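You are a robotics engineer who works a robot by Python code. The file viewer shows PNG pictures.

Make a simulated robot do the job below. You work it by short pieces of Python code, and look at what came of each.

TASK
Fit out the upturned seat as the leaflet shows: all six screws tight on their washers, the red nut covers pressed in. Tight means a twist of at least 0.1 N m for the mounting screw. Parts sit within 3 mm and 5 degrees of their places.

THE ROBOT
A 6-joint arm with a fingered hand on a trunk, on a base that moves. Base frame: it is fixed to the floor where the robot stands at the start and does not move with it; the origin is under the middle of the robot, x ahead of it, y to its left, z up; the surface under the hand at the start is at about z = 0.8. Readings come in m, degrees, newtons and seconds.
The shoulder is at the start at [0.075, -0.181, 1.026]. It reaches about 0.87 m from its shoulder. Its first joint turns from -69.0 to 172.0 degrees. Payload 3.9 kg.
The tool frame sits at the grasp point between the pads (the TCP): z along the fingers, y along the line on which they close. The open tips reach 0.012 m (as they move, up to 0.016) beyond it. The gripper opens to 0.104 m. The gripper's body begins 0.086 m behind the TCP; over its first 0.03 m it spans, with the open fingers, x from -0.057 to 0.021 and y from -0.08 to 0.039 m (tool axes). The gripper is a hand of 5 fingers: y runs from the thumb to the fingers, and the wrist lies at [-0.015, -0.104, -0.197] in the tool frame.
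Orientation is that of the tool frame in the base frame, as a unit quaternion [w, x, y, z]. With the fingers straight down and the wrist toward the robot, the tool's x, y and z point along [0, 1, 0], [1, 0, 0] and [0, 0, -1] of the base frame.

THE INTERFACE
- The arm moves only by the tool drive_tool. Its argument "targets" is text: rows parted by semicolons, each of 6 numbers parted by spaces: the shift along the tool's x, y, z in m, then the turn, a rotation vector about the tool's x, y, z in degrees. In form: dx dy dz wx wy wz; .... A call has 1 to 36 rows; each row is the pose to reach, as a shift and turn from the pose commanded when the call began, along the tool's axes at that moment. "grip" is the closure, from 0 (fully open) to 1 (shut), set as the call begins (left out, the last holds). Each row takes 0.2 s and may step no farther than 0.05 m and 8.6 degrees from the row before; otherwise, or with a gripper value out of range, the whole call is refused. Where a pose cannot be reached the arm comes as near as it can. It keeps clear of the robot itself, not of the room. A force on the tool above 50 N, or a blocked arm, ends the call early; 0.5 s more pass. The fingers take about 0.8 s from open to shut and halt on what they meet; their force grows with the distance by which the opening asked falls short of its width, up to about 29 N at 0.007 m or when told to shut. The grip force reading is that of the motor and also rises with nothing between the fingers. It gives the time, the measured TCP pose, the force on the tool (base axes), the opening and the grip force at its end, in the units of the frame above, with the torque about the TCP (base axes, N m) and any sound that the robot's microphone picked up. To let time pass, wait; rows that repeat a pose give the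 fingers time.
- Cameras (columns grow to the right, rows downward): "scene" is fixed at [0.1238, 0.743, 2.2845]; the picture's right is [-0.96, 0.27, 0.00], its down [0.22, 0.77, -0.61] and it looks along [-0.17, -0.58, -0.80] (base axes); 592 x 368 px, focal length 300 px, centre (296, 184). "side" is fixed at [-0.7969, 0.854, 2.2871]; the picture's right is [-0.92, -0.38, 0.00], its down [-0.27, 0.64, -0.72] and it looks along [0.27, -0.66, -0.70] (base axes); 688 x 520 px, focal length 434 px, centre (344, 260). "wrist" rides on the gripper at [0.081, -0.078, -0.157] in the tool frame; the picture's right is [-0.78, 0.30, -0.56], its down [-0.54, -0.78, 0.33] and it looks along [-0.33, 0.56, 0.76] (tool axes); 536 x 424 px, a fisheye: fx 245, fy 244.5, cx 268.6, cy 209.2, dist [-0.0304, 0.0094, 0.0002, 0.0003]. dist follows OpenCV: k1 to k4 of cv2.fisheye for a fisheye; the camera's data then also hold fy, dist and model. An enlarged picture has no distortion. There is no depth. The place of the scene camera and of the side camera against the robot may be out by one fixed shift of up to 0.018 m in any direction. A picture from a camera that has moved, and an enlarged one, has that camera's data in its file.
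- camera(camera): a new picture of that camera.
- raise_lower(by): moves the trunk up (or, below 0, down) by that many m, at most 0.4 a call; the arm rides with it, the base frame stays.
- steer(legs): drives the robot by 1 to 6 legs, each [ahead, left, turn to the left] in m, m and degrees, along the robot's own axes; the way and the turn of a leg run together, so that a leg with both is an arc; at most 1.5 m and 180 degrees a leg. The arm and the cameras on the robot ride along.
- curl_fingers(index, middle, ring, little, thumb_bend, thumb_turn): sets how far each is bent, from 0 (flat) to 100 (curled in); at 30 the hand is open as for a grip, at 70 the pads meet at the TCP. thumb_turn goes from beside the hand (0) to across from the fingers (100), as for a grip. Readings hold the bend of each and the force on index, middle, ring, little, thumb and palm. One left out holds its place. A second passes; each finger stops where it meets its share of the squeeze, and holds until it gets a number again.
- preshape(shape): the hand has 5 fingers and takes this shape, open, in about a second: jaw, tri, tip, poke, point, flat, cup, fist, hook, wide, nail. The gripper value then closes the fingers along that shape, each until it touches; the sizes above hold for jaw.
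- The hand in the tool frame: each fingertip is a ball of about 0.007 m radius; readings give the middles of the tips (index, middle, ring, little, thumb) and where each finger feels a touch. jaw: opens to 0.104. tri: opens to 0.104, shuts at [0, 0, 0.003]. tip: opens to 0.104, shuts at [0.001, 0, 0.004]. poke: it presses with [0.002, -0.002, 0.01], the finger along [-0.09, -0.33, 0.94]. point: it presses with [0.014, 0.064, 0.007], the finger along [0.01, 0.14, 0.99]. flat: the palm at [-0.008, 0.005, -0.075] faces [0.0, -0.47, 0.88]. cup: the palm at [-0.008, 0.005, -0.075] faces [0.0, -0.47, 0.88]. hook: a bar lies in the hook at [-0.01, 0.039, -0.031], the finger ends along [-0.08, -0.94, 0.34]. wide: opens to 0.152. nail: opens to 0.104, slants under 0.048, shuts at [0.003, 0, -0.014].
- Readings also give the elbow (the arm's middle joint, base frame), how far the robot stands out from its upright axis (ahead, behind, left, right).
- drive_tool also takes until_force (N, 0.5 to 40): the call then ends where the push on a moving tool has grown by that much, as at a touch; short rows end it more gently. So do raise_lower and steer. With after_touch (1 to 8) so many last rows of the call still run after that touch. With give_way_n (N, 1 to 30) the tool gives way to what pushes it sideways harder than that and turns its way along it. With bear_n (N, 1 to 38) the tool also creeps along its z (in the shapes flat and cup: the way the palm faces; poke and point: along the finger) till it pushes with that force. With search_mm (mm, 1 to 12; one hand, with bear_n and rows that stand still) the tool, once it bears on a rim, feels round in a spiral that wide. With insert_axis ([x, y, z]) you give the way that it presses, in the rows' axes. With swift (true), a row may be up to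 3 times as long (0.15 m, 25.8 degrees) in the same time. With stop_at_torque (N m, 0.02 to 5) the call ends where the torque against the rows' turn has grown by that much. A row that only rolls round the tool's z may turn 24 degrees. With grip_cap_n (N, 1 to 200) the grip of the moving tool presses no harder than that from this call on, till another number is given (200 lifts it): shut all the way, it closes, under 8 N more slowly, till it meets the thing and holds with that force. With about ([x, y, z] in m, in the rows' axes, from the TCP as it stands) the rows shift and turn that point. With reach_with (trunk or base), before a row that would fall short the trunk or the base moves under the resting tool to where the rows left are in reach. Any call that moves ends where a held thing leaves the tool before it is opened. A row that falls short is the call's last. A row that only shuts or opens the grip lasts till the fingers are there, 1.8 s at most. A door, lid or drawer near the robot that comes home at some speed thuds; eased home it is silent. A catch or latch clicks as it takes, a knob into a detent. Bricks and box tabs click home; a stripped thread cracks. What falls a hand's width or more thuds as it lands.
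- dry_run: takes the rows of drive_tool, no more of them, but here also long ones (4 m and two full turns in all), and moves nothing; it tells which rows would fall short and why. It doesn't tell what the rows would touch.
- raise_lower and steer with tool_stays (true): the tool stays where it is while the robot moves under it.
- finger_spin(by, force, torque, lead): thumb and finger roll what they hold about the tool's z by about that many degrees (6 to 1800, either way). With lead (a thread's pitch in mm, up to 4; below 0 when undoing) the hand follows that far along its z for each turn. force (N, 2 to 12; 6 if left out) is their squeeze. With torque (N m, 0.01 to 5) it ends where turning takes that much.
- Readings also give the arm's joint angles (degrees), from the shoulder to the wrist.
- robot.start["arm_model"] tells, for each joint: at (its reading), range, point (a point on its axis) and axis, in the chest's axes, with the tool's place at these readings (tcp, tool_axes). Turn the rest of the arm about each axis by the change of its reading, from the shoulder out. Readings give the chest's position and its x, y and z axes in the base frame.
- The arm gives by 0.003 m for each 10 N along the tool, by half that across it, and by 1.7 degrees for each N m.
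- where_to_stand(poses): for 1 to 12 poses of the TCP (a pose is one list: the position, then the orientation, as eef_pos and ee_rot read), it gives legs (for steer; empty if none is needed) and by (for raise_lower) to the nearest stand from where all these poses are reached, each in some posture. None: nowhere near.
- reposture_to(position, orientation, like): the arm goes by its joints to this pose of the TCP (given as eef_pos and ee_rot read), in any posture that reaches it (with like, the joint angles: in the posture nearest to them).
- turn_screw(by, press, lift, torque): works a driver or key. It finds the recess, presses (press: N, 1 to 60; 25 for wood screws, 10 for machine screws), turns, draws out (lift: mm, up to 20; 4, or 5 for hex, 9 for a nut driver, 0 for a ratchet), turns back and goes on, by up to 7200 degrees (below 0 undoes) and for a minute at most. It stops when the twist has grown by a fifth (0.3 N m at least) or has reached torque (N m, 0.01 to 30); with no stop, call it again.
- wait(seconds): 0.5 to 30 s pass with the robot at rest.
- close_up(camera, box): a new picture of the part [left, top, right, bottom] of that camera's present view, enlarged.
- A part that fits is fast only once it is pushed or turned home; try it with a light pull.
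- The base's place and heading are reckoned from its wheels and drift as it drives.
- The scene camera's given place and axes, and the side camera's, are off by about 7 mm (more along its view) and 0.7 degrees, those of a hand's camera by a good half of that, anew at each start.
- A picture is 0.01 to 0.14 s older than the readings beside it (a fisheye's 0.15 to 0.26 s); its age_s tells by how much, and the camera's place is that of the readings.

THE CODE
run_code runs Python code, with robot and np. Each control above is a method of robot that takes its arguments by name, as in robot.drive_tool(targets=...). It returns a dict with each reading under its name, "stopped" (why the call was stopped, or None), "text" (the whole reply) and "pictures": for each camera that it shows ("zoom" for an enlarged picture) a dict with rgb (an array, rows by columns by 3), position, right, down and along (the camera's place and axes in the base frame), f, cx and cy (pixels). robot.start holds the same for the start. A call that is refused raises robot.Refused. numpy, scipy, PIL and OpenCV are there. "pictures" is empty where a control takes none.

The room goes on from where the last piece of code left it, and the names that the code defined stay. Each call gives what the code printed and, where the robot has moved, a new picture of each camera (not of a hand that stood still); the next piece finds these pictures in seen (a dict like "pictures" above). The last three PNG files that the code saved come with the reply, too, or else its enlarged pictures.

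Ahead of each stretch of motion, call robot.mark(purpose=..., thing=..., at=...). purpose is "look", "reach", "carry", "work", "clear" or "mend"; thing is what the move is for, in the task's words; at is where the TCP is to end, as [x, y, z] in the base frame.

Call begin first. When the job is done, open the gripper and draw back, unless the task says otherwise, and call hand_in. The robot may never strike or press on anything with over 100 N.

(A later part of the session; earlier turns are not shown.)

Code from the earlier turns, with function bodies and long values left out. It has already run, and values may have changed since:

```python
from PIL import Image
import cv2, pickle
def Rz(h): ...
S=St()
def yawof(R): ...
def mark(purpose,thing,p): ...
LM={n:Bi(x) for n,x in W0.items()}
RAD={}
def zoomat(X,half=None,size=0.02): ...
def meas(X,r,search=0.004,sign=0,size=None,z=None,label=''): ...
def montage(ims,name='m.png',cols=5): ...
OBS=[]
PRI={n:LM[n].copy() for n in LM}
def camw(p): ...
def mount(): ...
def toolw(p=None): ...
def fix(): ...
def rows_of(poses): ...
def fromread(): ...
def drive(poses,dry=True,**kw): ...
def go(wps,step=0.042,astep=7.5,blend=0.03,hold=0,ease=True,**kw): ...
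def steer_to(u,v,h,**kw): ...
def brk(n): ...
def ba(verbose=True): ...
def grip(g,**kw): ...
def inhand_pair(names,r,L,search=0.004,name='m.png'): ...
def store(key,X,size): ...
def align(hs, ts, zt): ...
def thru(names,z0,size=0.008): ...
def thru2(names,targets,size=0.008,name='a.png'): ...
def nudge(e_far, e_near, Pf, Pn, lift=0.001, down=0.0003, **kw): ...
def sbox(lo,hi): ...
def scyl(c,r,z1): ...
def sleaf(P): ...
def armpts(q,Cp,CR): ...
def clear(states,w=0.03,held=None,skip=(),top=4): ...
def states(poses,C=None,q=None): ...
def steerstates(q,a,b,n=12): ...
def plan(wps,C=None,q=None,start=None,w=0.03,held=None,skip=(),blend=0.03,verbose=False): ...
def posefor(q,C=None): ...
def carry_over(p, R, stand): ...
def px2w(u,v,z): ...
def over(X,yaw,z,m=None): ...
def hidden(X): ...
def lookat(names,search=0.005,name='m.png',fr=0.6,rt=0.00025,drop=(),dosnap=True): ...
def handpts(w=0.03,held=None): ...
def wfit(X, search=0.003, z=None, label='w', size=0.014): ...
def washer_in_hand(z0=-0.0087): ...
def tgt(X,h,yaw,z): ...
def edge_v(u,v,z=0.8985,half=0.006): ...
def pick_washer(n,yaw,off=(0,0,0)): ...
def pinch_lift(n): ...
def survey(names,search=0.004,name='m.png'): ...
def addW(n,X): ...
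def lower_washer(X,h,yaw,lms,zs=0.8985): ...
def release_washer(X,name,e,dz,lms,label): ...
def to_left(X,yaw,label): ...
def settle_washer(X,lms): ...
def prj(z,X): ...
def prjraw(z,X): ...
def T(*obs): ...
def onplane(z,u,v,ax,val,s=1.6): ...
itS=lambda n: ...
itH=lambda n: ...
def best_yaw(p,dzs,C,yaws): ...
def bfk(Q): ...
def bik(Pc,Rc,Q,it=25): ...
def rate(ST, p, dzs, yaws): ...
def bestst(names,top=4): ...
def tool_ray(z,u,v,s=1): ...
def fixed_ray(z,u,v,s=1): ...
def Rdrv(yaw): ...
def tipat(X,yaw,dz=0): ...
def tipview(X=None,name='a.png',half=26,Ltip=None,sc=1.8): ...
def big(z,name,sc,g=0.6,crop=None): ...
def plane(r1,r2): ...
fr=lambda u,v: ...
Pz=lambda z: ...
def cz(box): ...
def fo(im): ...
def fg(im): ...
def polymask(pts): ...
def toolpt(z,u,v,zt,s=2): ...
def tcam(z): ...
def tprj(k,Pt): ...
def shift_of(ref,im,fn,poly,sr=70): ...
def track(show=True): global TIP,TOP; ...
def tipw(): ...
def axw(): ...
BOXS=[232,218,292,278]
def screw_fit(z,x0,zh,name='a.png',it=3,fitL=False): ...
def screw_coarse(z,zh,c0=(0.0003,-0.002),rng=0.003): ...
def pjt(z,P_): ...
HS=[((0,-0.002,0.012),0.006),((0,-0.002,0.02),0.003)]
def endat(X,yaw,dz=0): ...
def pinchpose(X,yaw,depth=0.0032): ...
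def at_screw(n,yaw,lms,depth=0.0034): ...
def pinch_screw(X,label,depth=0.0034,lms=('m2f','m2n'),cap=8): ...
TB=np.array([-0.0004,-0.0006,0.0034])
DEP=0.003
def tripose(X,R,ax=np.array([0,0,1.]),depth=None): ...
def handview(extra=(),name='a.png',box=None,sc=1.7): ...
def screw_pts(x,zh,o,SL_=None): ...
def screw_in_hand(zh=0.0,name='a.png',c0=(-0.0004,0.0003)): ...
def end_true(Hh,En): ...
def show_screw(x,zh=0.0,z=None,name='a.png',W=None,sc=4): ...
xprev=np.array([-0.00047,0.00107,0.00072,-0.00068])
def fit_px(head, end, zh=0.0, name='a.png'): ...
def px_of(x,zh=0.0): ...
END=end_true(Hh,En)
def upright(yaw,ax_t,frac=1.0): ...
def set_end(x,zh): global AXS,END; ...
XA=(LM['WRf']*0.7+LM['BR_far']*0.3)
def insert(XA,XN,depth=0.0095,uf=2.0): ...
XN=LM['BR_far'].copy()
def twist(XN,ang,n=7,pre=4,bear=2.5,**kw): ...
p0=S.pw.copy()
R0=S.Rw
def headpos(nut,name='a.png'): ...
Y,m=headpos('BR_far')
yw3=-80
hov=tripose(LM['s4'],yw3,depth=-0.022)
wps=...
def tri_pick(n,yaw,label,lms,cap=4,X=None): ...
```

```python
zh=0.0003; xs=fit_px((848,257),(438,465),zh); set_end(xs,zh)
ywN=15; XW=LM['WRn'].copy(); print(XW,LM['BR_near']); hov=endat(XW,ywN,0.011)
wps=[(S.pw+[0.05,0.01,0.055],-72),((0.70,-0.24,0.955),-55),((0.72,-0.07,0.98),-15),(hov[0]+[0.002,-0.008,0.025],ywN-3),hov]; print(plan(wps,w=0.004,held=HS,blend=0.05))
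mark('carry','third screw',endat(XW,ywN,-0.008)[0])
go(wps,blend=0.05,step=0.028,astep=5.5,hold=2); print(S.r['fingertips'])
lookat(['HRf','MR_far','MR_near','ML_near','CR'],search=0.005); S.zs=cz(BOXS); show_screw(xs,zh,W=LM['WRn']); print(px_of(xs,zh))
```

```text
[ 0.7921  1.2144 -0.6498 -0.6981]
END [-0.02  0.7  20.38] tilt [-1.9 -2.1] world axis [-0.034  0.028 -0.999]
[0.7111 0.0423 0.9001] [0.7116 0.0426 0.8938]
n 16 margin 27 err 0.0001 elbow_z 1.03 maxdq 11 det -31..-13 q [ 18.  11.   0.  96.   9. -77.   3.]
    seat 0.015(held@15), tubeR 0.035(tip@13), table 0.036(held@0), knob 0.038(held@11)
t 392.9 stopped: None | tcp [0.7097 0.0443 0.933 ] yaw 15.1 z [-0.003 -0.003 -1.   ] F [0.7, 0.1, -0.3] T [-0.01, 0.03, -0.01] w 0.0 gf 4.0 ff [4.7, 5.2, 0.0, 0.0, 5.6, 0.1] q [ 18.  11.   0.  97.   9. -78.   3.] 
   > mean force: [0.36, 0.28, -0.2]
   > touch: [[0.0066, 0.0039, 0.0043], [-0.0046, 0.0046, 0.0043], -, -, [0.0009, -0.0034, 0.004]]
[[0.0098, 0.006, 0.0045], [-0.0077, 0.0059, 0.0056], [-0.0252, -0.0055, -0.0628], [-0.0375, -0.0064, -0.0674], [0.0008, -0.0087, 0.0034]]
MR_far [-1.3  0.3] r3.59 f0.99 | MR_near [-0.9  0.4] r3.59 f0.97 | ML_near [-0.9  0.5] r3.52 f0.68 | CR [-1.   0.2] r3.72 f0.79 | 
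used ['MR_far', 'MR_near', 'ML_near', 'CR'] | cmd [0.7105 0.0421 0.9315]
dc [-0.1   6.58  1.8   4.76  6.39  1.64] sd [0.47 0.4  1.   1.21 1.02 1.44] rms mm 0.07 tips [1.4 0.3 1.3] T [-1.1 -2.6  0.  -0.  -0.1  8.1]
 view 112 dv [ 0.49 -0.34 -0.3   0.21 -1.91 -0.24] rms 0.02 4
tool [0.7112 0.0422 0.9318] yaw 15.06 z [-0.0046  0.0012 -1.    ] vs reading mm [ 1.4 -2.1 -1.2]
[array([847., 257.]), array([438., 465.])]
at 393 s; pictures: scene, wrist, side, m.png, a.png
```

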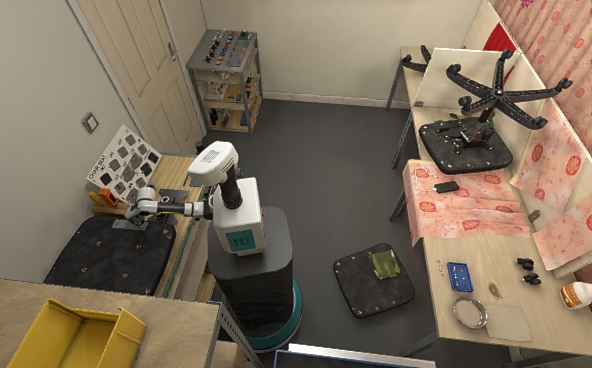

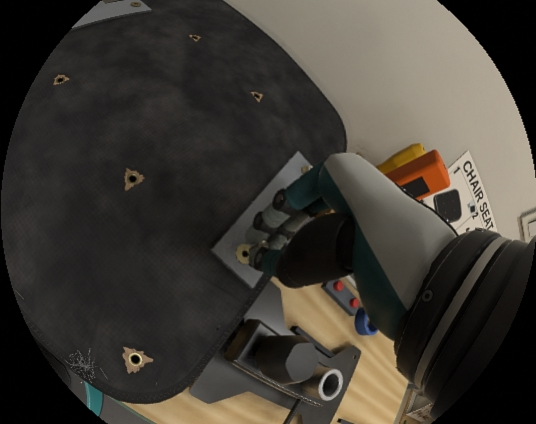

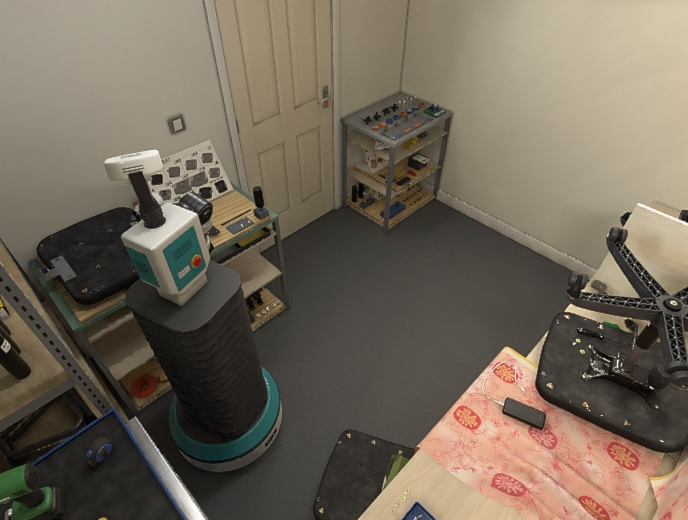

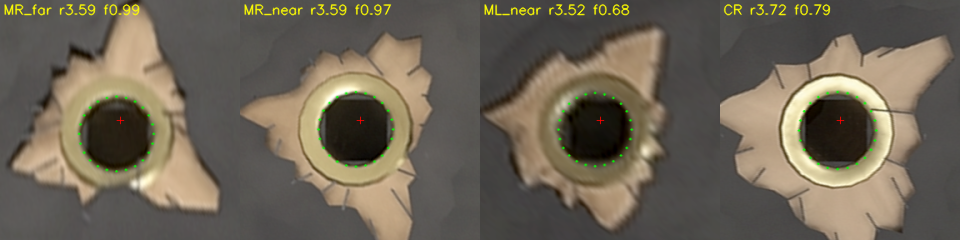

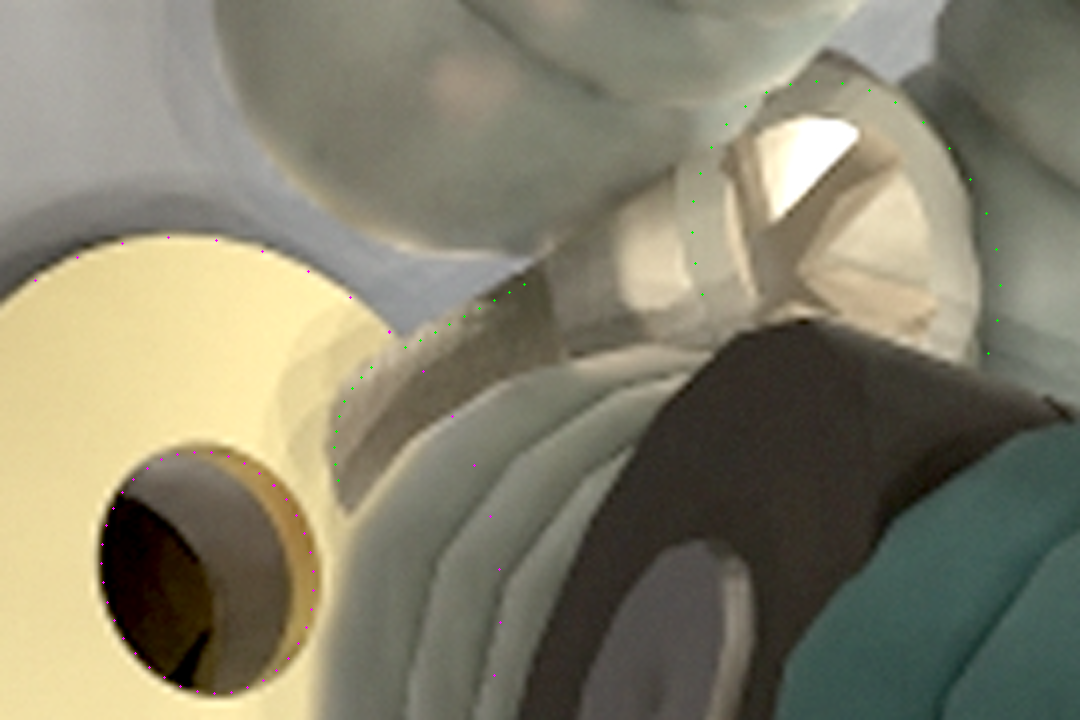

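```python
def approach(W,N,yaw,lms,head,end):
    global xs,XA,XN
    xs=fit_px(head,end,zh); set_end(xs,zh); XA=(LM[W]*0.75+LM[N]*0.25); XA[2]=LM[W][2]; XN=LM[N].copy()
    R_=upright(yaw,AXS,0.7); go([(XA+[0,0,0.002]-R_@END,R_)],step=0.005,astep=2,hold=2)
    lookat(lms); S.zs=cz(BOXS); show_screw(xs,zh,W=LM[W]); print('end-aim',(S.pw+S.Rw@END-XA)*1000,px_of(xs,zh))
approach('WRn','BR_near',ywN,['MR_far','MR_near','ML_near','CR'],(829,237),(430,450))
```

```text
[ 1.422   1.3975 -0.9414 -0.6367]
END [ 0.32  0.95 20.37] tilt [-2.8 -1.9] world axis [-0.024 -0.054 -0.998]
t 394.2 stopped: None | tcp [0.7095 0.043  0.9235] yaw 14.9 z [ 0.017  0.034 -0.999] F [0.5, -0.9, 0.7] T [-0.03, 0.01, 0.0] w 0.0 gf 3.6 ff [4.6, 5.2, 0.0, 0.1, 5.6, 0.0] q [ 16.  12.   0.  97.  11. -74.   4.] 
   > mean force: [-0.02, -0.29, 0.14]
   > touch: [[0.0058, 0.0043, 0.0047], [-0.0042, 0.0041, 0.0038], -, -, [0.0019, -0.0033, 0.0039]]
MR_far [-1.1  0.3] r3.58 f0.90 | MR_near [-0.6  0.1] r3.58 f0.97 | ML_near [-0.5 -0.2] r3.53 f0.78 | CR [-0.3  0.6] r3.60 f0.79 | 
used ['MR_far', 'MR_near', 'ML_near', 'CR'] | cmd [0.7102 0.041  0.9224]
dc [-0.09  6.59  1.81  4.76  6.4   1.6 ] sd [0.47 0.4  0.99 1.2  1.01 1.44] rms mm 0.07 tips [1.4 0.3 1.3] T [-1.  -2.7  0.1 -0.  -0.1  8.2]
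 view 113 dv [ 0.37 -0.31  0.69 -0.73  0.47  0.26] rms 0.05 4
tool [0.7098 0.0416 0.9228] yaw 15.07 z [ 0.016   0.0359 -0.9992] vs reading mm [ 0.2 -1.4 -0.7]
end-aim [-0.3568  0.512   2.331 ] [array([829., 237.]), array([430., 449.])]
at 394 s; pictures: scene, wrist, side, m.png, a.png
```

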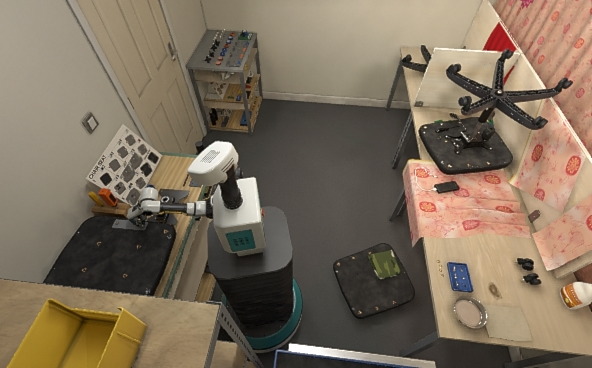

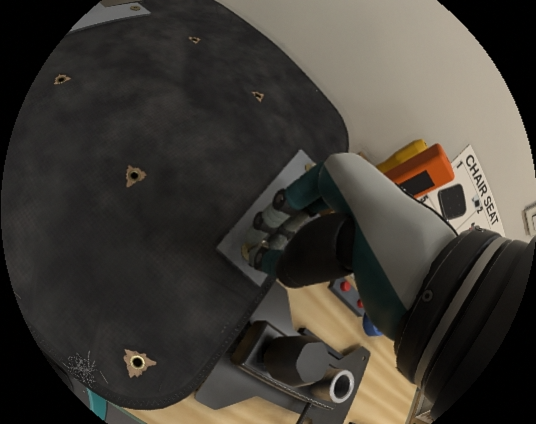

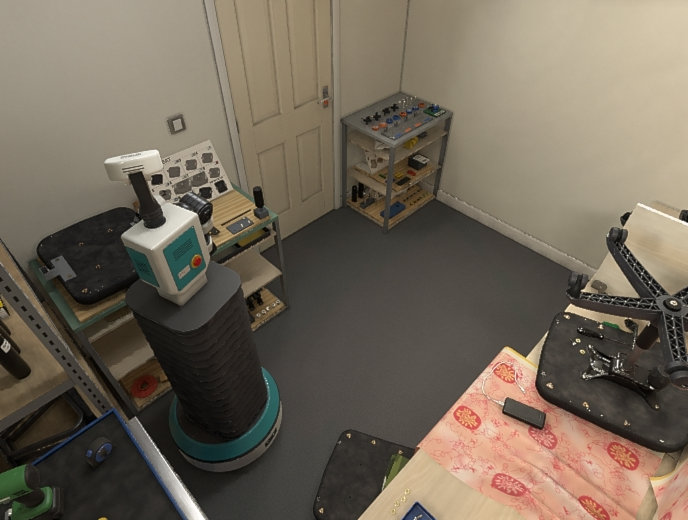

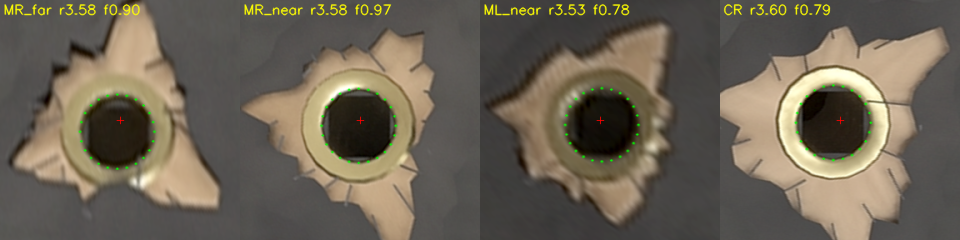

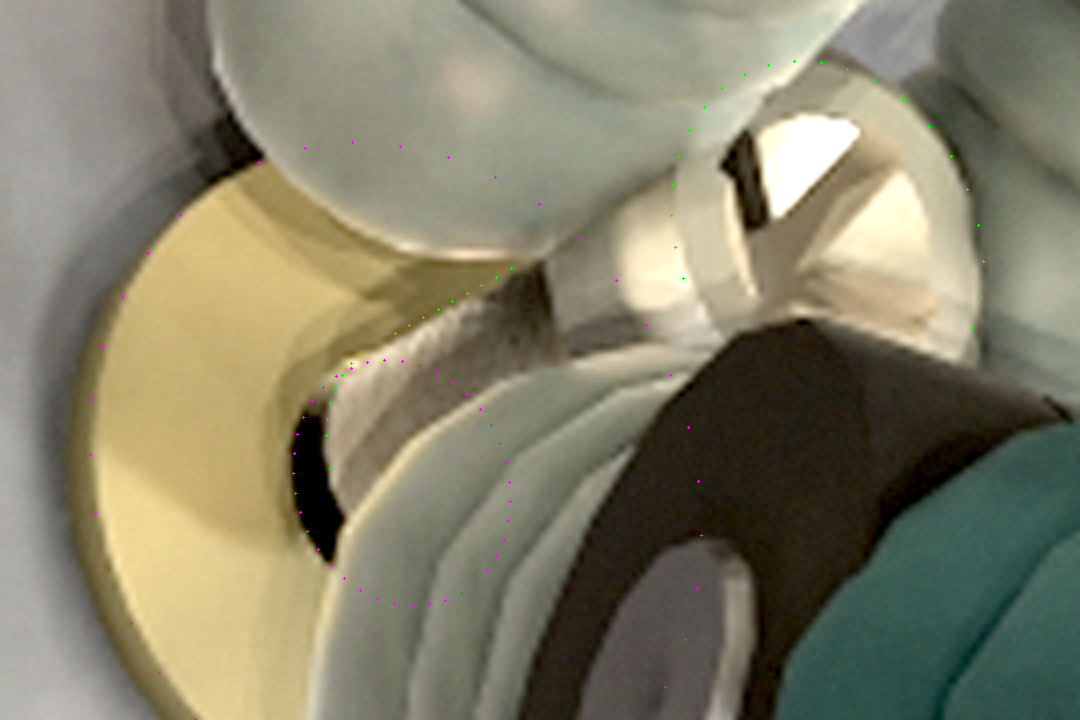

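```python
def drop_in(nut,lms,label,depth=0.0100):
    r=insert(XA,XN,depth=depth)
    if r['stopped']: lookat(lms); S.zs=cz(BOXS); show_screw(xs,zh); print('end-nut',(S.pw+S.Rw@END-XN)*1000); return False
    mark('clear',label,S.pw+[0,0,0.035]); p0=S.pw.copy(); R0=S.Rw
    drive([(p0,R0)],dry=False,grip=0.80)
    drive([(p0+[0,0,z],R0) for z in(0.004,0.014,0.028,0.036,0.036,0.036)],dry=False)
    lookat(lms); Y,m=headpos(nut); return Y
Y=drop_in('BR_near',['MR_far','MR_near','ML_near','CR','HRf'],'third screw')
```

```text
t 397.0 stopped: stopped in row 10: the force on the tool changed by as much as was asked; the commanded pose now lies on the row's line, as far along as the tool got | tcp [0.7083 0.0425 0.9119] yaw 14.9 z [ 0.016  0.032 -0.999] F [-0.5, -0.2, 0.8] T [-0.02, 0.01, 0.0] w 0.0 gf 3.8 ff [5.3, 4.8, 0.0, 0.1, 4.4, 0.1] q [ 15.  12.   0.  96.  11. -73.   3.] 
   > touch: [[0.0053, 0.0045, 0.0027], [-0.0042, 0.0031, 0.0017], -, -, [0.0, -0.0023, 0.0029]]
   > stopped in row 10: the force on the tool changed by as much as was asked; the commanded pose now lies on the row's line, as far along as the tool got
MR_far [-1.   0.8] r3.57 f0.93 | MR_near [-0.4  0.8] r3.58 f0.96 | ML_near [-0.2  0.5] r3.53 f0.83 | CR [-0.2  1.2] r3.69 f0.79 | 
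used ['MR_far', 'MR_near', 'ML_near', 'CR'] | cmd [0.7083 0.0425 0.9119]
dc [-0.08  6.61  1.79  4.79  6.41  1.57] sd [0.46 0.4  0.98 1.2  1.01 1.44] rms mm 0.07 tips [1.4 0.3 1.3] T [-1.  -2.8  0.1 -0.  -0.1  8.2]
 view 114 dv [ 0.21 -0.85  0.5  -0.66 -0.01  0.44] rms 0.05 4
tool [0.7096 0.0417 0.9113] yaw 15.06 z [ 0.0161  0.0349 -0.9993] vs reading mm [ 1.2 -0.7 -0.6]
end-nut [-0.8908  0.3162 -2.6935]
at 397 s; pictures: scene, wrist, side, m.png, a.png
```

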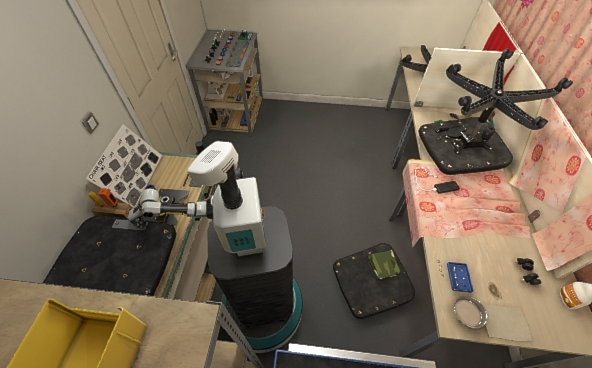

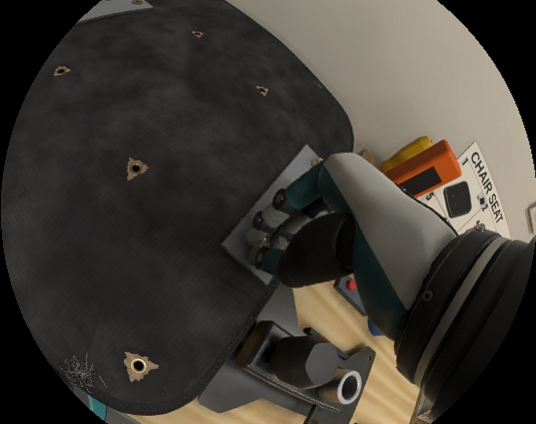

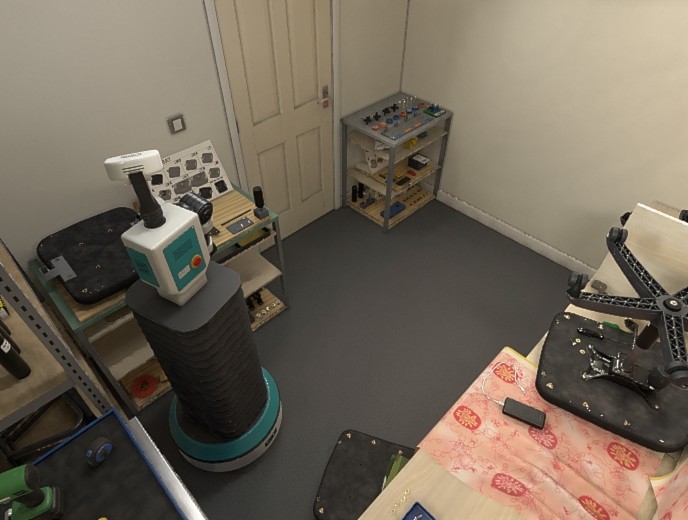

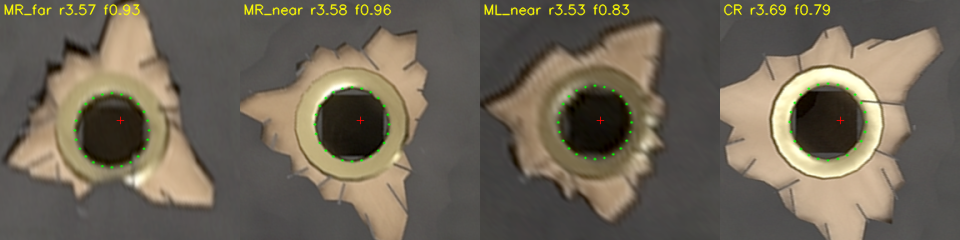

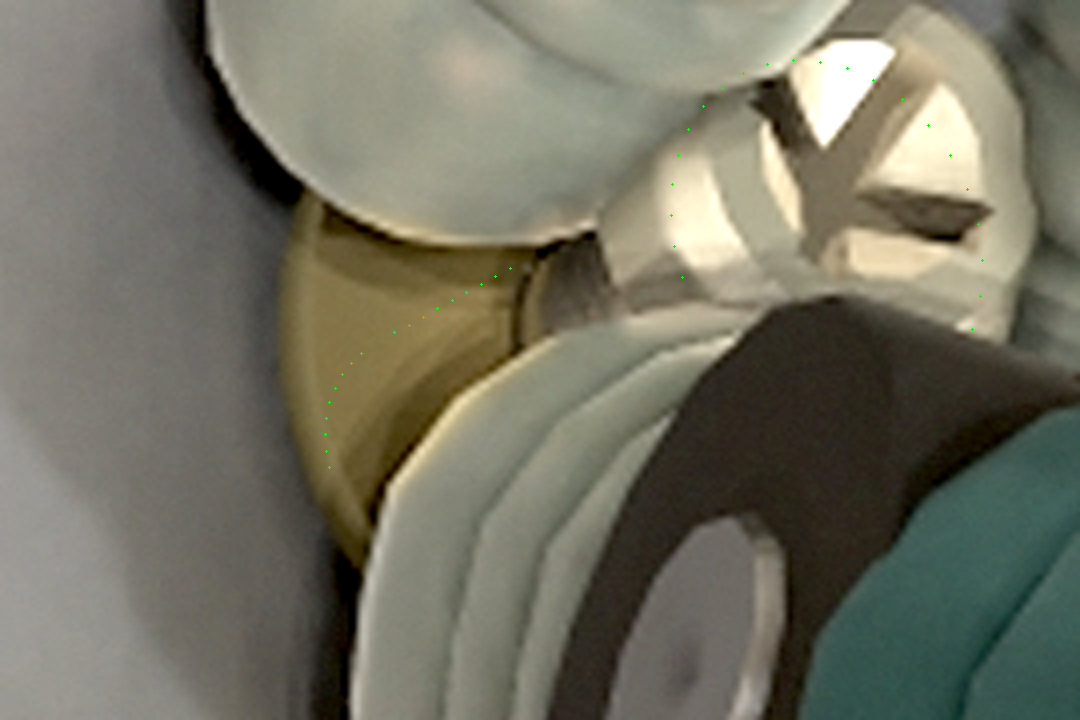

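```python
import inspect
print(S.pw, yawof(S.Rw), END, AXS, XN)
```

```text
[0.7096 0.0417 0.9113] 15.05990445358925 [0.0003 0.0009 0.0204] [-0.0482 -0.0326  0.9983] [0.7117 0.0426 0.8937]
at 397 s; pictures: none, as the robot has not moved
```

```python
S.zs=cz(BOXS); show_screw(xs,zh,W=LM['BR_near']+[0,0,0.0066]); print(S.r.keys()); print(S.r['text'])
print('end-nut',(S.pw+S.Rw@END-XN)*1000)
```

```text
dict_keys(['stopped', 'text', 'clock', 'eef_pos', 'ee_rot', 'force', 'wrist_torque', 'grip_width', 'grip_force', 'shape', 'bend', 'finger forces', 'fingertips', 'touch', 'joint angles', 'elbow', "joints allow a turn about the tool's z of", 'trunk travel left (down, up)', 'robot x, y, heading', 'stands out', 'chest position', 'chest axes', 'stopped in row 10', 'pictures'])
clock: 397.0
eef_pos: [0.6727, -0.2299, 0.9118]
ee_rot: [0.0, 0.752, 0.659, 0.018]
force: [-0.5, -0.2, 0.8]
wrist_torque: [-0.02, 0.01, 0.0]
grip_width: 0.0
grip_force: 3.8
shape: tri
bend: [68.0, 71.0, 100.0, 100.0, 70.0, 100.0]
finger forces: [5.3, 4.8, 0.0, 0.1, 4.4, 0.1]
fingertips: [[0.0098, 0.006, 0.0045], [-0.0094, 0.0033, 0.0035], [-0.0252, -0.0055, -0.0628], [-0.0375, -0.0064, -0.0674], [-0.0004, -0.0082, 0.003]]
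touch: [[0.0053, 0.0045, 0.0027], [-0.0042, 0.0031, 0.0017], -, -, [0.0, -0.0023, 0.0029]]
joint angles: [15.3, 11.5, 0.0, 96.0, 11.2, -72.6, 3.4]
elbow: [0.2735, -0.1426, 1.0248]
joints allow a turn about the tool's z of: [150.0, -110.0]
trunk travel left (down, up): [-0.433, 0.024]
robot x, y, heading: [0.1737, 0.114, -5.7]
stands out: [0.574, 0.312, 0.287, 0.359]
chest position: [0.1466, 0.115, 1.3313]
chest axes: [[0.995, -0.0998, -0.0028], [0.0998, 0.995, 0.0025], [0.0026, -0.0028, 1.0]]
stopped in row 10: the force on the tool changed by as much as was asked; the commanded pose now lies on the row's line, as far along as the tool got
end-nut [-0.8908  0.3162 -2.6935]
at 397 s; pictures: a.png
```

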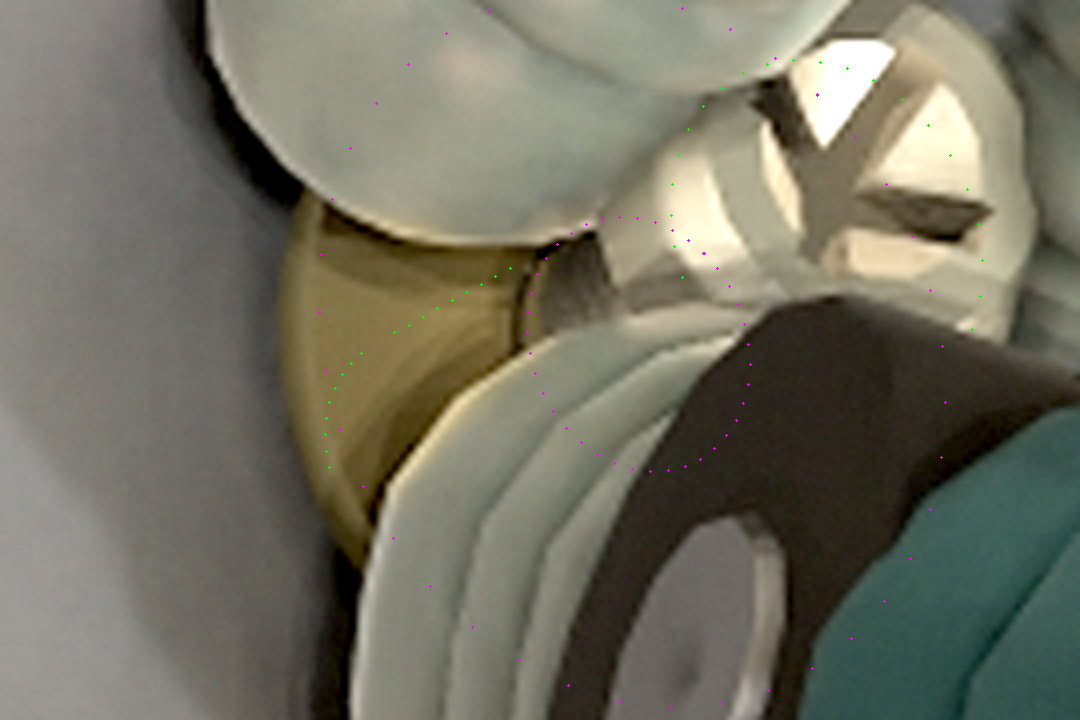

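```python
mark('work','screw for the right bracket, near hole',S.pw+[0.001,-0.0003,-0.004])
p0,R0=S.pw.copy(),S.Rw.copy(); d=np.array([0.0010,-0.0003,0]); c=np.array([XN[0],XN[1],p0[2]])
ps=[(p0+d*0.5,R0),(p0+d,R0),(p0+d,R0)]+[(c+Rz(a)@(p0+d-c),Rz(a)@R0) for a in np.linspace(0,-35,8)[1:]]; ps+=[ps[-1]]*2
r=drive(ps,bear_n=2.5)
lookat(['HRf','WLn','CR','MR_near','MR_far']); S.zs=cz(BOXS); show_screw(xs,zh,W=LM['BR_near']+[0,0,0.0066]); print(r['text'][-400:])
```

```text
t 399.6 stopped: None | tcp [0.7086 0.044  0.9108] yaw -20.2 z [ 0.032  0.022 -0.999] F [0.2, 1.3, 2.1] T [0.0, -0.02, 0.0] w 0.0 gf 3.2 ff [4.4, 3.1, 0.0, 0.1, 0.0, 0.1] q [ 18.   1.   0.  90. -21. -75.  37.] 
   > mean force: [0.37, -0.14, 2.2]
   > touch: [[0.0054, 0.0048, 0.0061], [-0.0046, 0.0055, 0.0016], -, -, -]
HRf [ 1.  -0.2] r4.34 f0.92 | CR [0.2 1. ] r3.65 f0.97 | MR_near [1.  0.9] r3.60 f1.00 | MR_far [1.6 0.2] r3.60 f0.99 | 
used ['HRf', 'CR', 'MR_near', 'MR_far'] | cmd [0.7086 0.044  0.9108]
dc [-0.06  6.63  1.85  4.74  6.44  1.7 ] sd [0.46 0.4  0.98 1.19 1.   1.42] rms mm 0.07 tips [1.4 0.3 1.3] T [-1.  -2.9  0.  -0.  -0.1  8.4]
 view 115 dv [-0.79 -0.81 -0.62 -0.57 -0.55  3.58] rms 0.02 4
tool [0.7102 0.0426 0.91  ] yaw -20.10 z [ 0.0349  0.0238 -0.9991] vs reading mm [ 1.6 -1.5 -0.8]
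angles: [17.5, 0.6, 0.0, 89.7, -20.9, -75.0, 37.2]
elbow: [0.2926, -0.0795, 1.024]
joints allow a turn about the tool's z of: [110.0, -150.0]
trunk travel left (down, up): [-0.433, 0.024]
robot x, y, heading: [0.1737, 0.114, -5.7]
stands out: [0.57, 0.312, 0.287, 0.357]
chest position: [0.1466, 0.1154, 1.3305]
chest axes: [[0.995, -0.0998, -0.0028], [0.0998, 0.995, 0.0019], [0.0026, -0.0021, 1.0]]
at 400 s; pictures: scene, wrist, side, m.png, a.png
```

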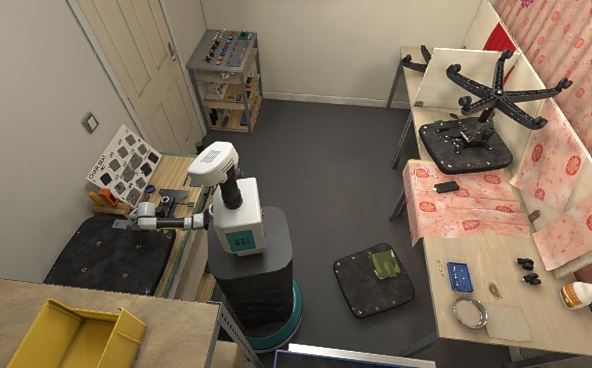

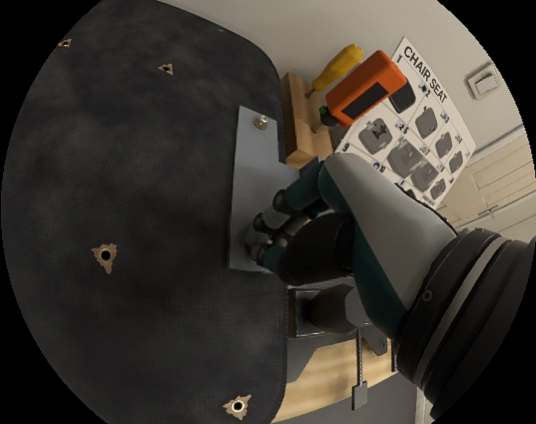

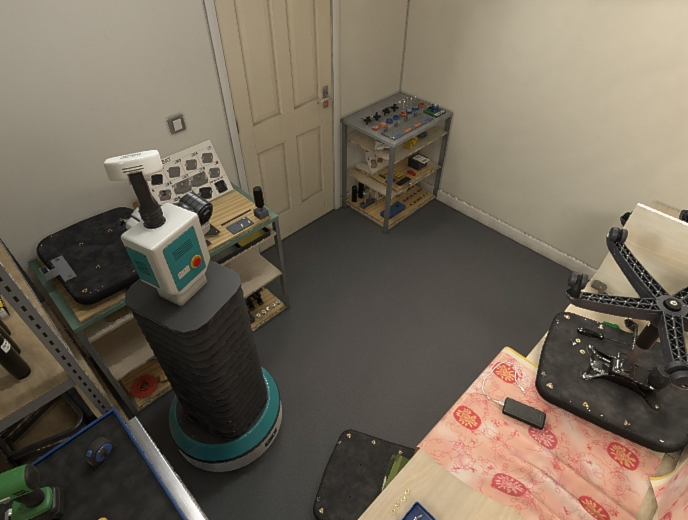

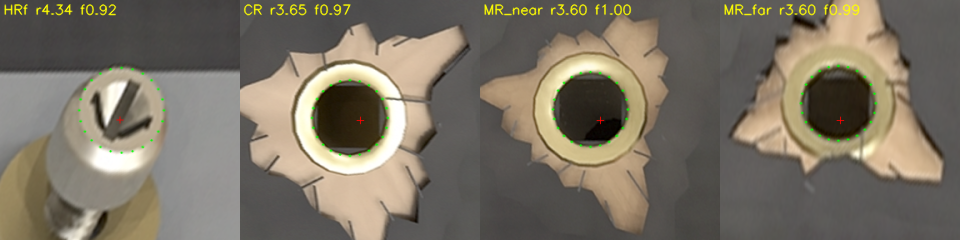

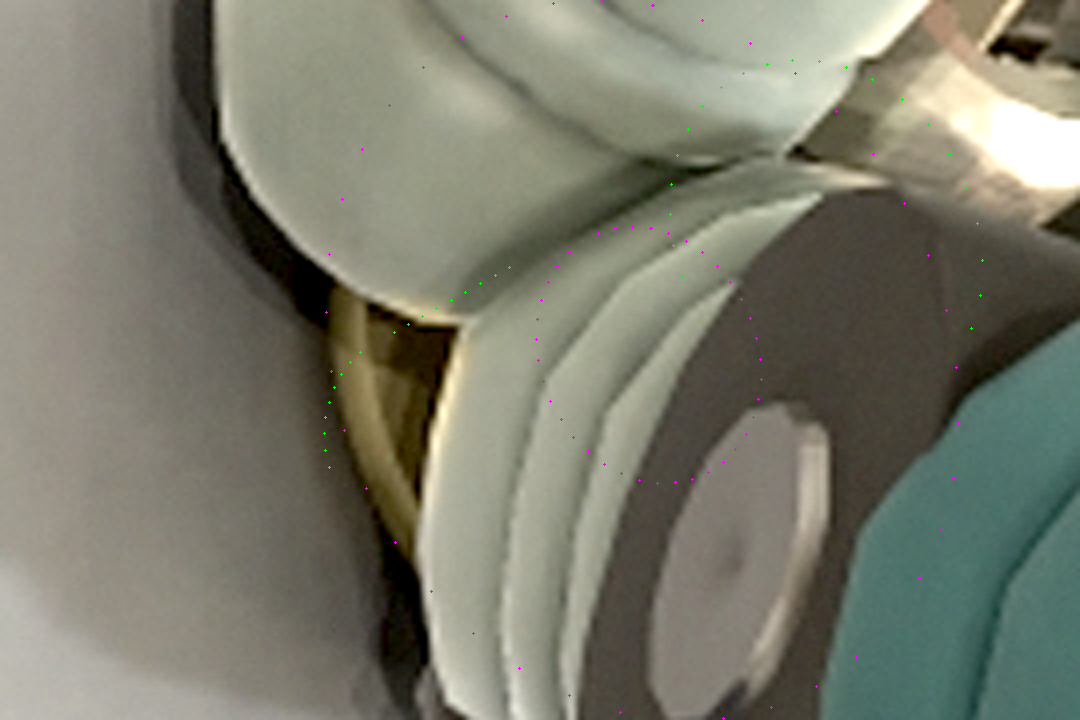

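```python
print(BOXS); print(S.r['fingertips'],S.r['bend'])
b=BOXS; z=cz([b[0]-10,b[1]-10,b[2]+25,b[3]+15]); big(z,'a.png',2,0.7); S.z2=z
```

```text
[232, 218, 292, 278]
[[0.0092, 0.0026, 0.0042], [-0.0089, 0.0017, 0.0028], [-0.0252, -0.0055, -0.0628], [-0.0375, -0.0064, -0.0674], [0.0006, -0.0042, 0.0024]] [70.0, 72.0, 100.0, 100.0, 71.0, 100.0]
at 400 s; pictures: a.png
```

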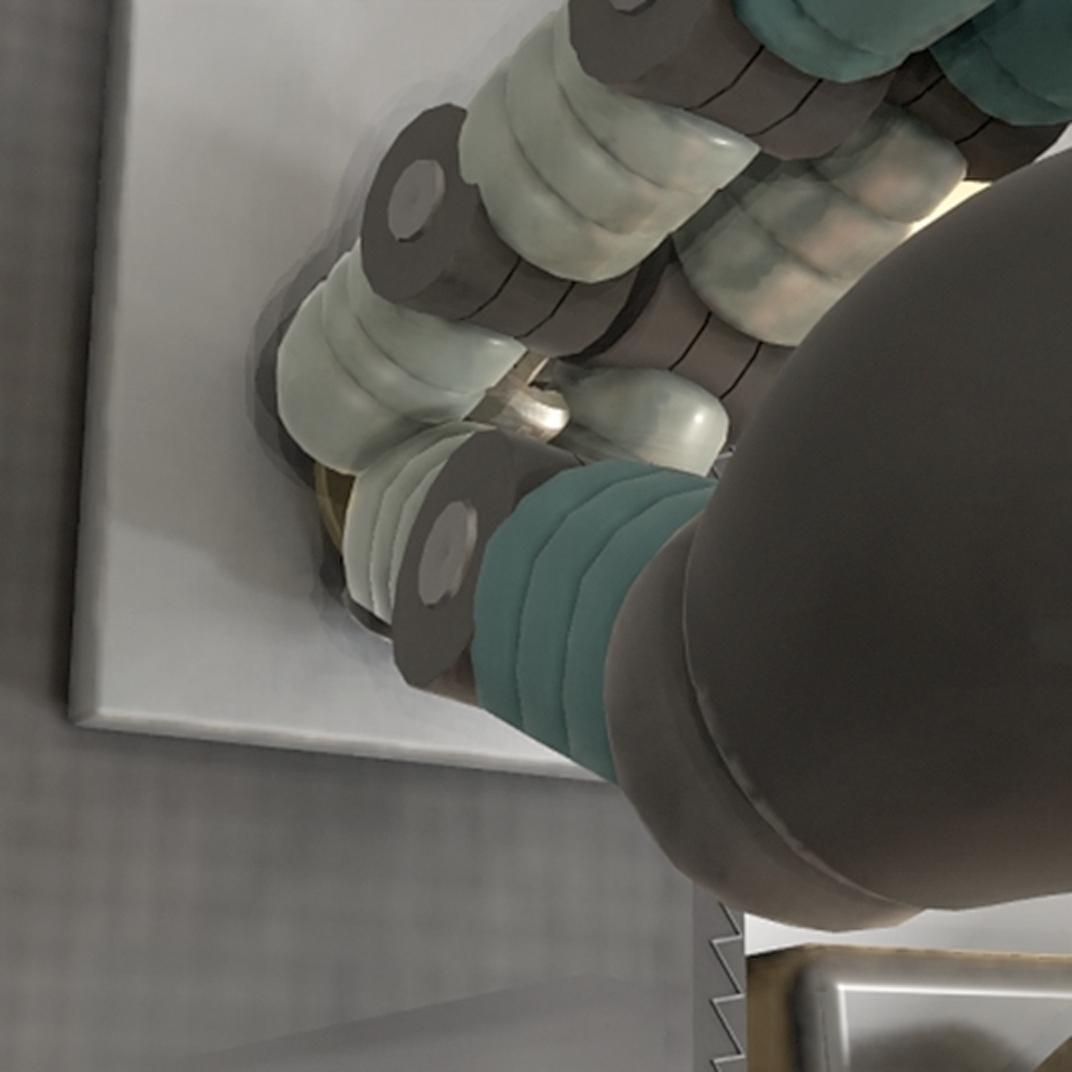

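```python
z=S.z2
for zt in (0.0,-0.002,-0.004,-0.006,-0.008,-0.010):
    print(zt,(toolpt(z,535,365,zt,2)*1000).round(1),(toolpt(z,565,415,zt,2)*1000).round(1))
print('nut in tool',S.Rw.T@(XN-S.pw)*1000, 'washer',S.Rw.T@(LM['WRn']-S.pw)*1000)
b=BOXS; z=cz([255,232,295,272]); big(z,'a.png',2,0.7); S.z3=z
print(tcam(z)[0])
```

```text
0.0 [-0.8  9.6  0. ] [-4.6  7.3  0. ]
-0.002 [ 0.2  8.4 -2. ] [-3.5  6.2 -2. ]
-0.004 [ 1.2  7.2 -4. ] [-2.4  5.  -4. ]
-0.006 [ 2.2  6.  -6. ] [-1.4  3.8 -6. ]
-0.008 [ 3.2  4.8 -8. ] [-0.3  2.7 -8. ]
-0.01 [  4.2   3.6 -10. ] [  0.8   1.5 -10. ]
nut in tool [-0.0008  0.9344 16.3688] washer [-0.2278  0.8549 10.0348]
[ 0.0769 -0.0821 -0.1534]
at 400 s; pictures: a.png
```

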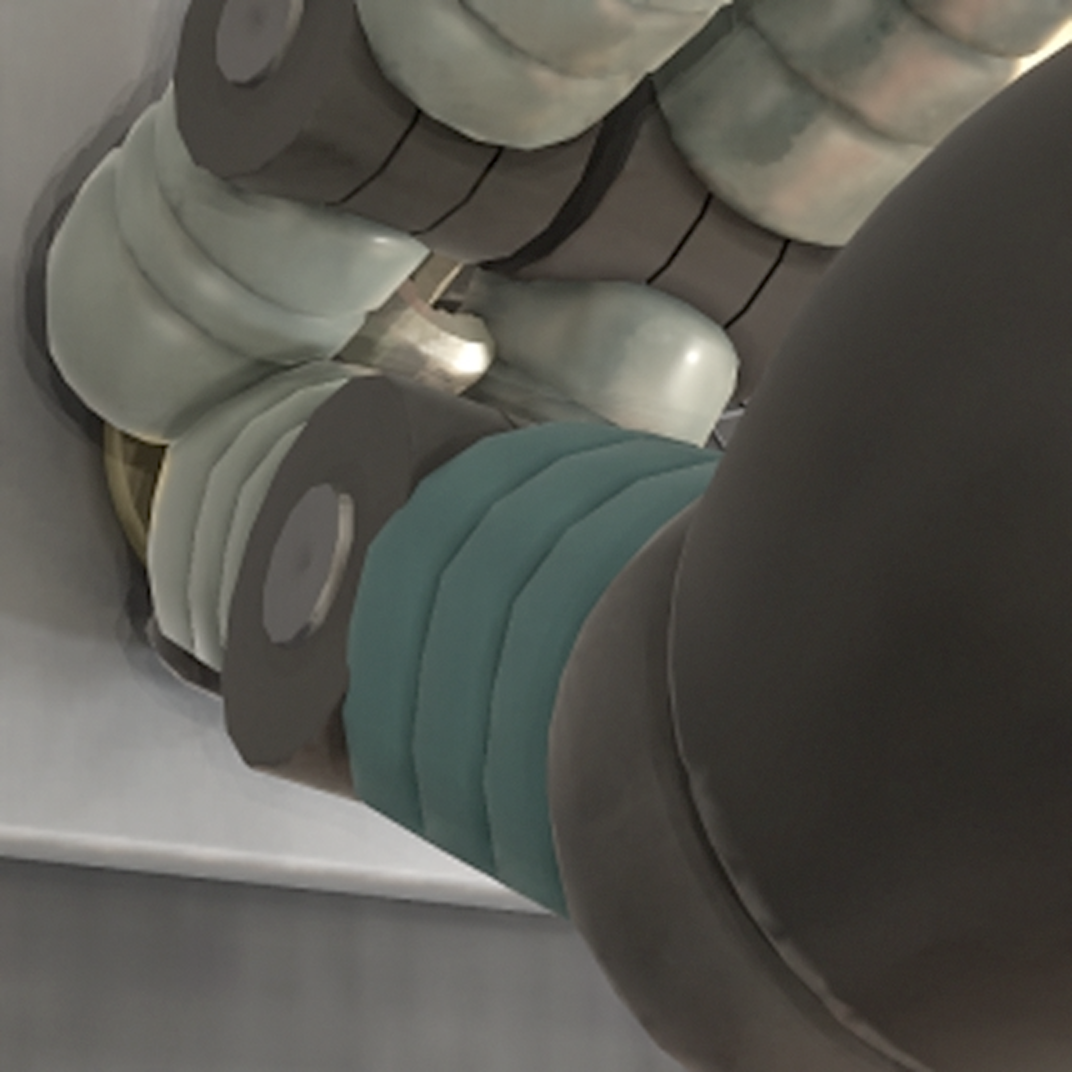

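```python
z=S.z3
def circ(c,a,r,n=60):
    a=a/np.linalg.norm(a); e1=np.cross(a,[0,1,0.01]); e1/=np.linalg.norm(e1); e2=np.cross(a,e1); t=np.linspace(0,2*np.pi,n); return c+r*(np.outer(np.cos(t),e1)+np.outer(np.sin(t),e2))
def ov(z,H,a,crop=(120,70,300,250),sc=3):
    im=z['rgb'][crop[1]:crop[3],crop[0]:crop[2]].astype('f4'); v=cv2.resize(np.clip(255*(im/255)**0.7,0,255).astype('uint8'),None,fx=sc,fy=sc,interpolation=cv2.INTER_CUBIC)
    a=a/np.linalg.norm(a)
    for c,r,col in((H,0.0043,(0,255,0)),(H+a*0.0013,0.0056,(255,255,0)),(H+a*0.0044,0.0056,(0,255,255))):
        for p in circ(c,a,r): q=(pjt(z,p)[0]-crop[:2]+.5)*sc-.5; cv2.circle(v,(int(q[0]),int(q[1])),1,col,-1)
    return v
Wt=S.Rw.T@(LM['WRn']-S.pw)+[0,0.0012,0.001]
vs=[]
for zt in(0.001,-0.002,-0.005,-0.008):
    H=toolpt(z,452,268,zt,2); a=Wt-H; vs.append(ov(z,H,a)); print((H*1000).round(1),np.degrees(np.arctan2(a[:2],a[2])).round(),((H+a/np.linalg.norm(a)*0.0201)*1000).round(1))
Image.fromarray(np.vstack([np.hstack(vs[:2]),np.hstack(vs[2:])])).save('a.png')
```

```text
[-1.7 10.8  1. ] [  8. -41.] [ 0.5 -2.3 16. ]
[-0.2  9.  -2. ] [ -0. -28.] [-0.2 -0.5 15.7]
[ 1.3  7.2 -5. ] [ -6. -18.] [-0.5  1.1 14. ]
[ 2.9  5.4 -8. ] [ -9. -10.] [-0.3  2.  11.5]
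at 400 s; pictures: a.png
```

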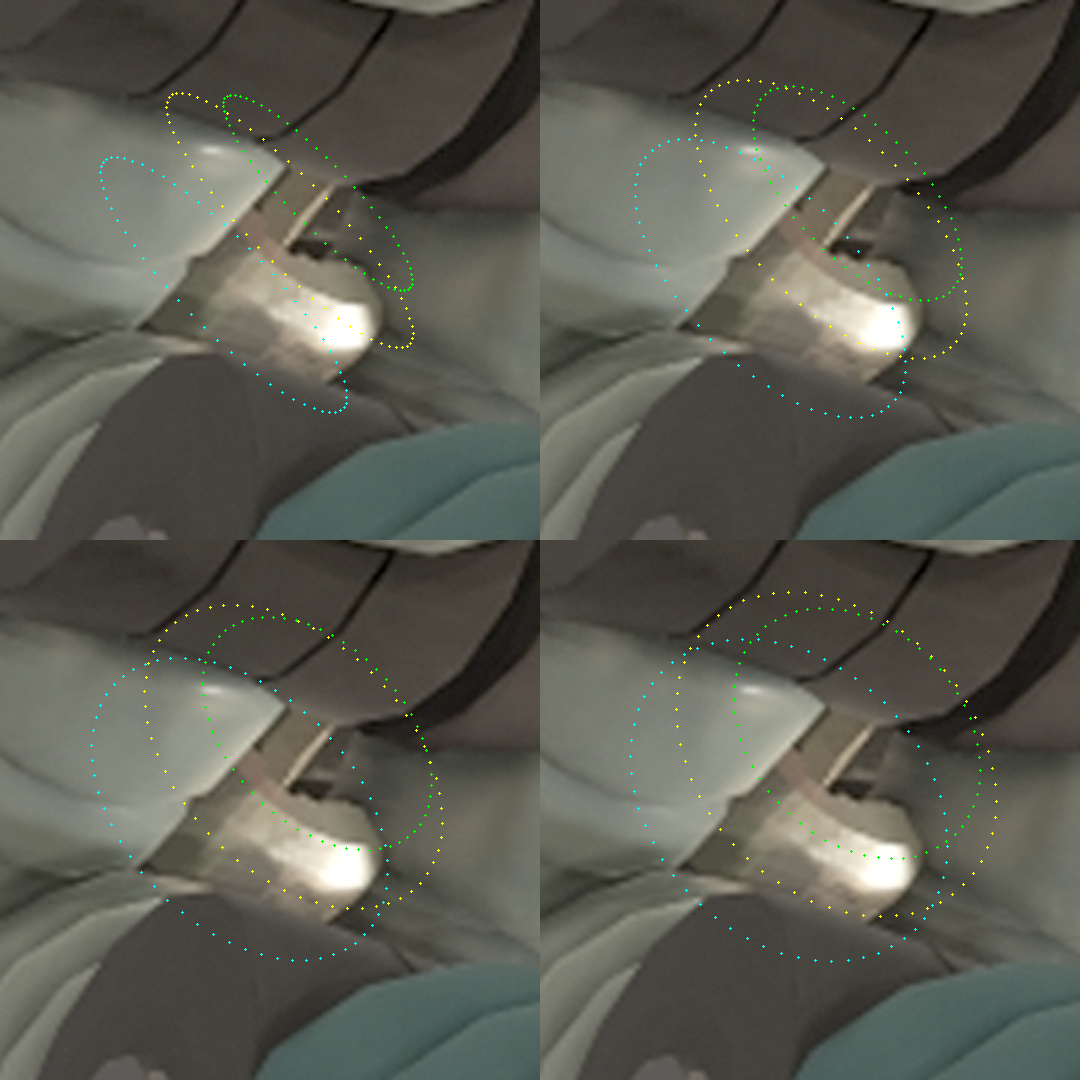

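```python
mark('mend','screw for the right bracket, near hole',S.pw+S.Rw@[0,-0.0076,-0.002])
p0,R0=S.pw.copy(),S.Rw.copy()
ps=[(p0+R0@np.array([-0.0003*t,-0.0078*t,0])+[0,0,0.0022*np.sin(min(1,t*1.3)*np.pi/2)],R0) for t in np.linspace(0,1,7)[1:]]; ps+=[ps[-1]]*2
r=drive(ps,dry=False)
lookat(['HRf','WLn','CR','MR_near','MR_far']); z=cz([245,222,305,282]); S.z3=z; big(z,'a.png',2,0.7); print(r['fingertips'],r['touch'])
print('nut in tool',S.Rw.T@(XN-S.pw)*1000)
```

```text
t 401.3 stopped: None | tcp [0.7035 0.0454 0.9123] yaw -20.1 z [ 0.032  0.019 -0.999] F [0.8, 0.4, -0.1] T [0.02, -0.01, 0.02] w 0.0 gf 3.8 ff [0.1, 0.0, 0.1, 0.0, 0.0, 0.0] q [ 17.  -0.   0.  91. -22. -76.  37.] 
   > mean force: [0.18, 0.19, -0.1]
HRf [ 0.4 -0.5] r4.31 f0.92 | CR [ 0.6 -0.6] r3.65 f0.99 | MR_near [ 0.7 -0.6] r3.60 f1.00 | MR_far [ 0.9 -0.6] r3.60 f0.99 | 
used ['HRf', 'CR', 'MR_near', 'MR_far'] | cmd [0.7028 0.045  0.912 ]
dc [-0.06  6.63  1.83  4.75  6.45  1.74] sd [0.46 0.39 0.97 1.18 1.   1.4 ] rms mm 0.07 tips [1.4 0.3 1.3] T [-1.1 -3.   0.  -0.  -0.1  8.5]
 view 116 dv [-0.59  0.65 -0.16 -0.56 -0.1   0.02] rms 0.02 4
tool [0.7033 0.0443 0.9116] yaw -20.26 z [ 0.0342  0.0231 -0.9991] vs reading mm [-0.1 -1.1 -0.7]
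Traceback (most recent call last):
  File "code206", line 5, in <module>
    lookat(['HRf','WLn','CR','MR_near','MR_far']); z=cz([245,222,305,282]); S.z3=z; big(z,'a.png',2,0.7); print(r['fingertips'],r['touch'])
                                                                                                                                ~^^^^^^^^^
KeyError: 'touch'
at 401 s; pictures: scene, wrist, side, m.png, a.png
```

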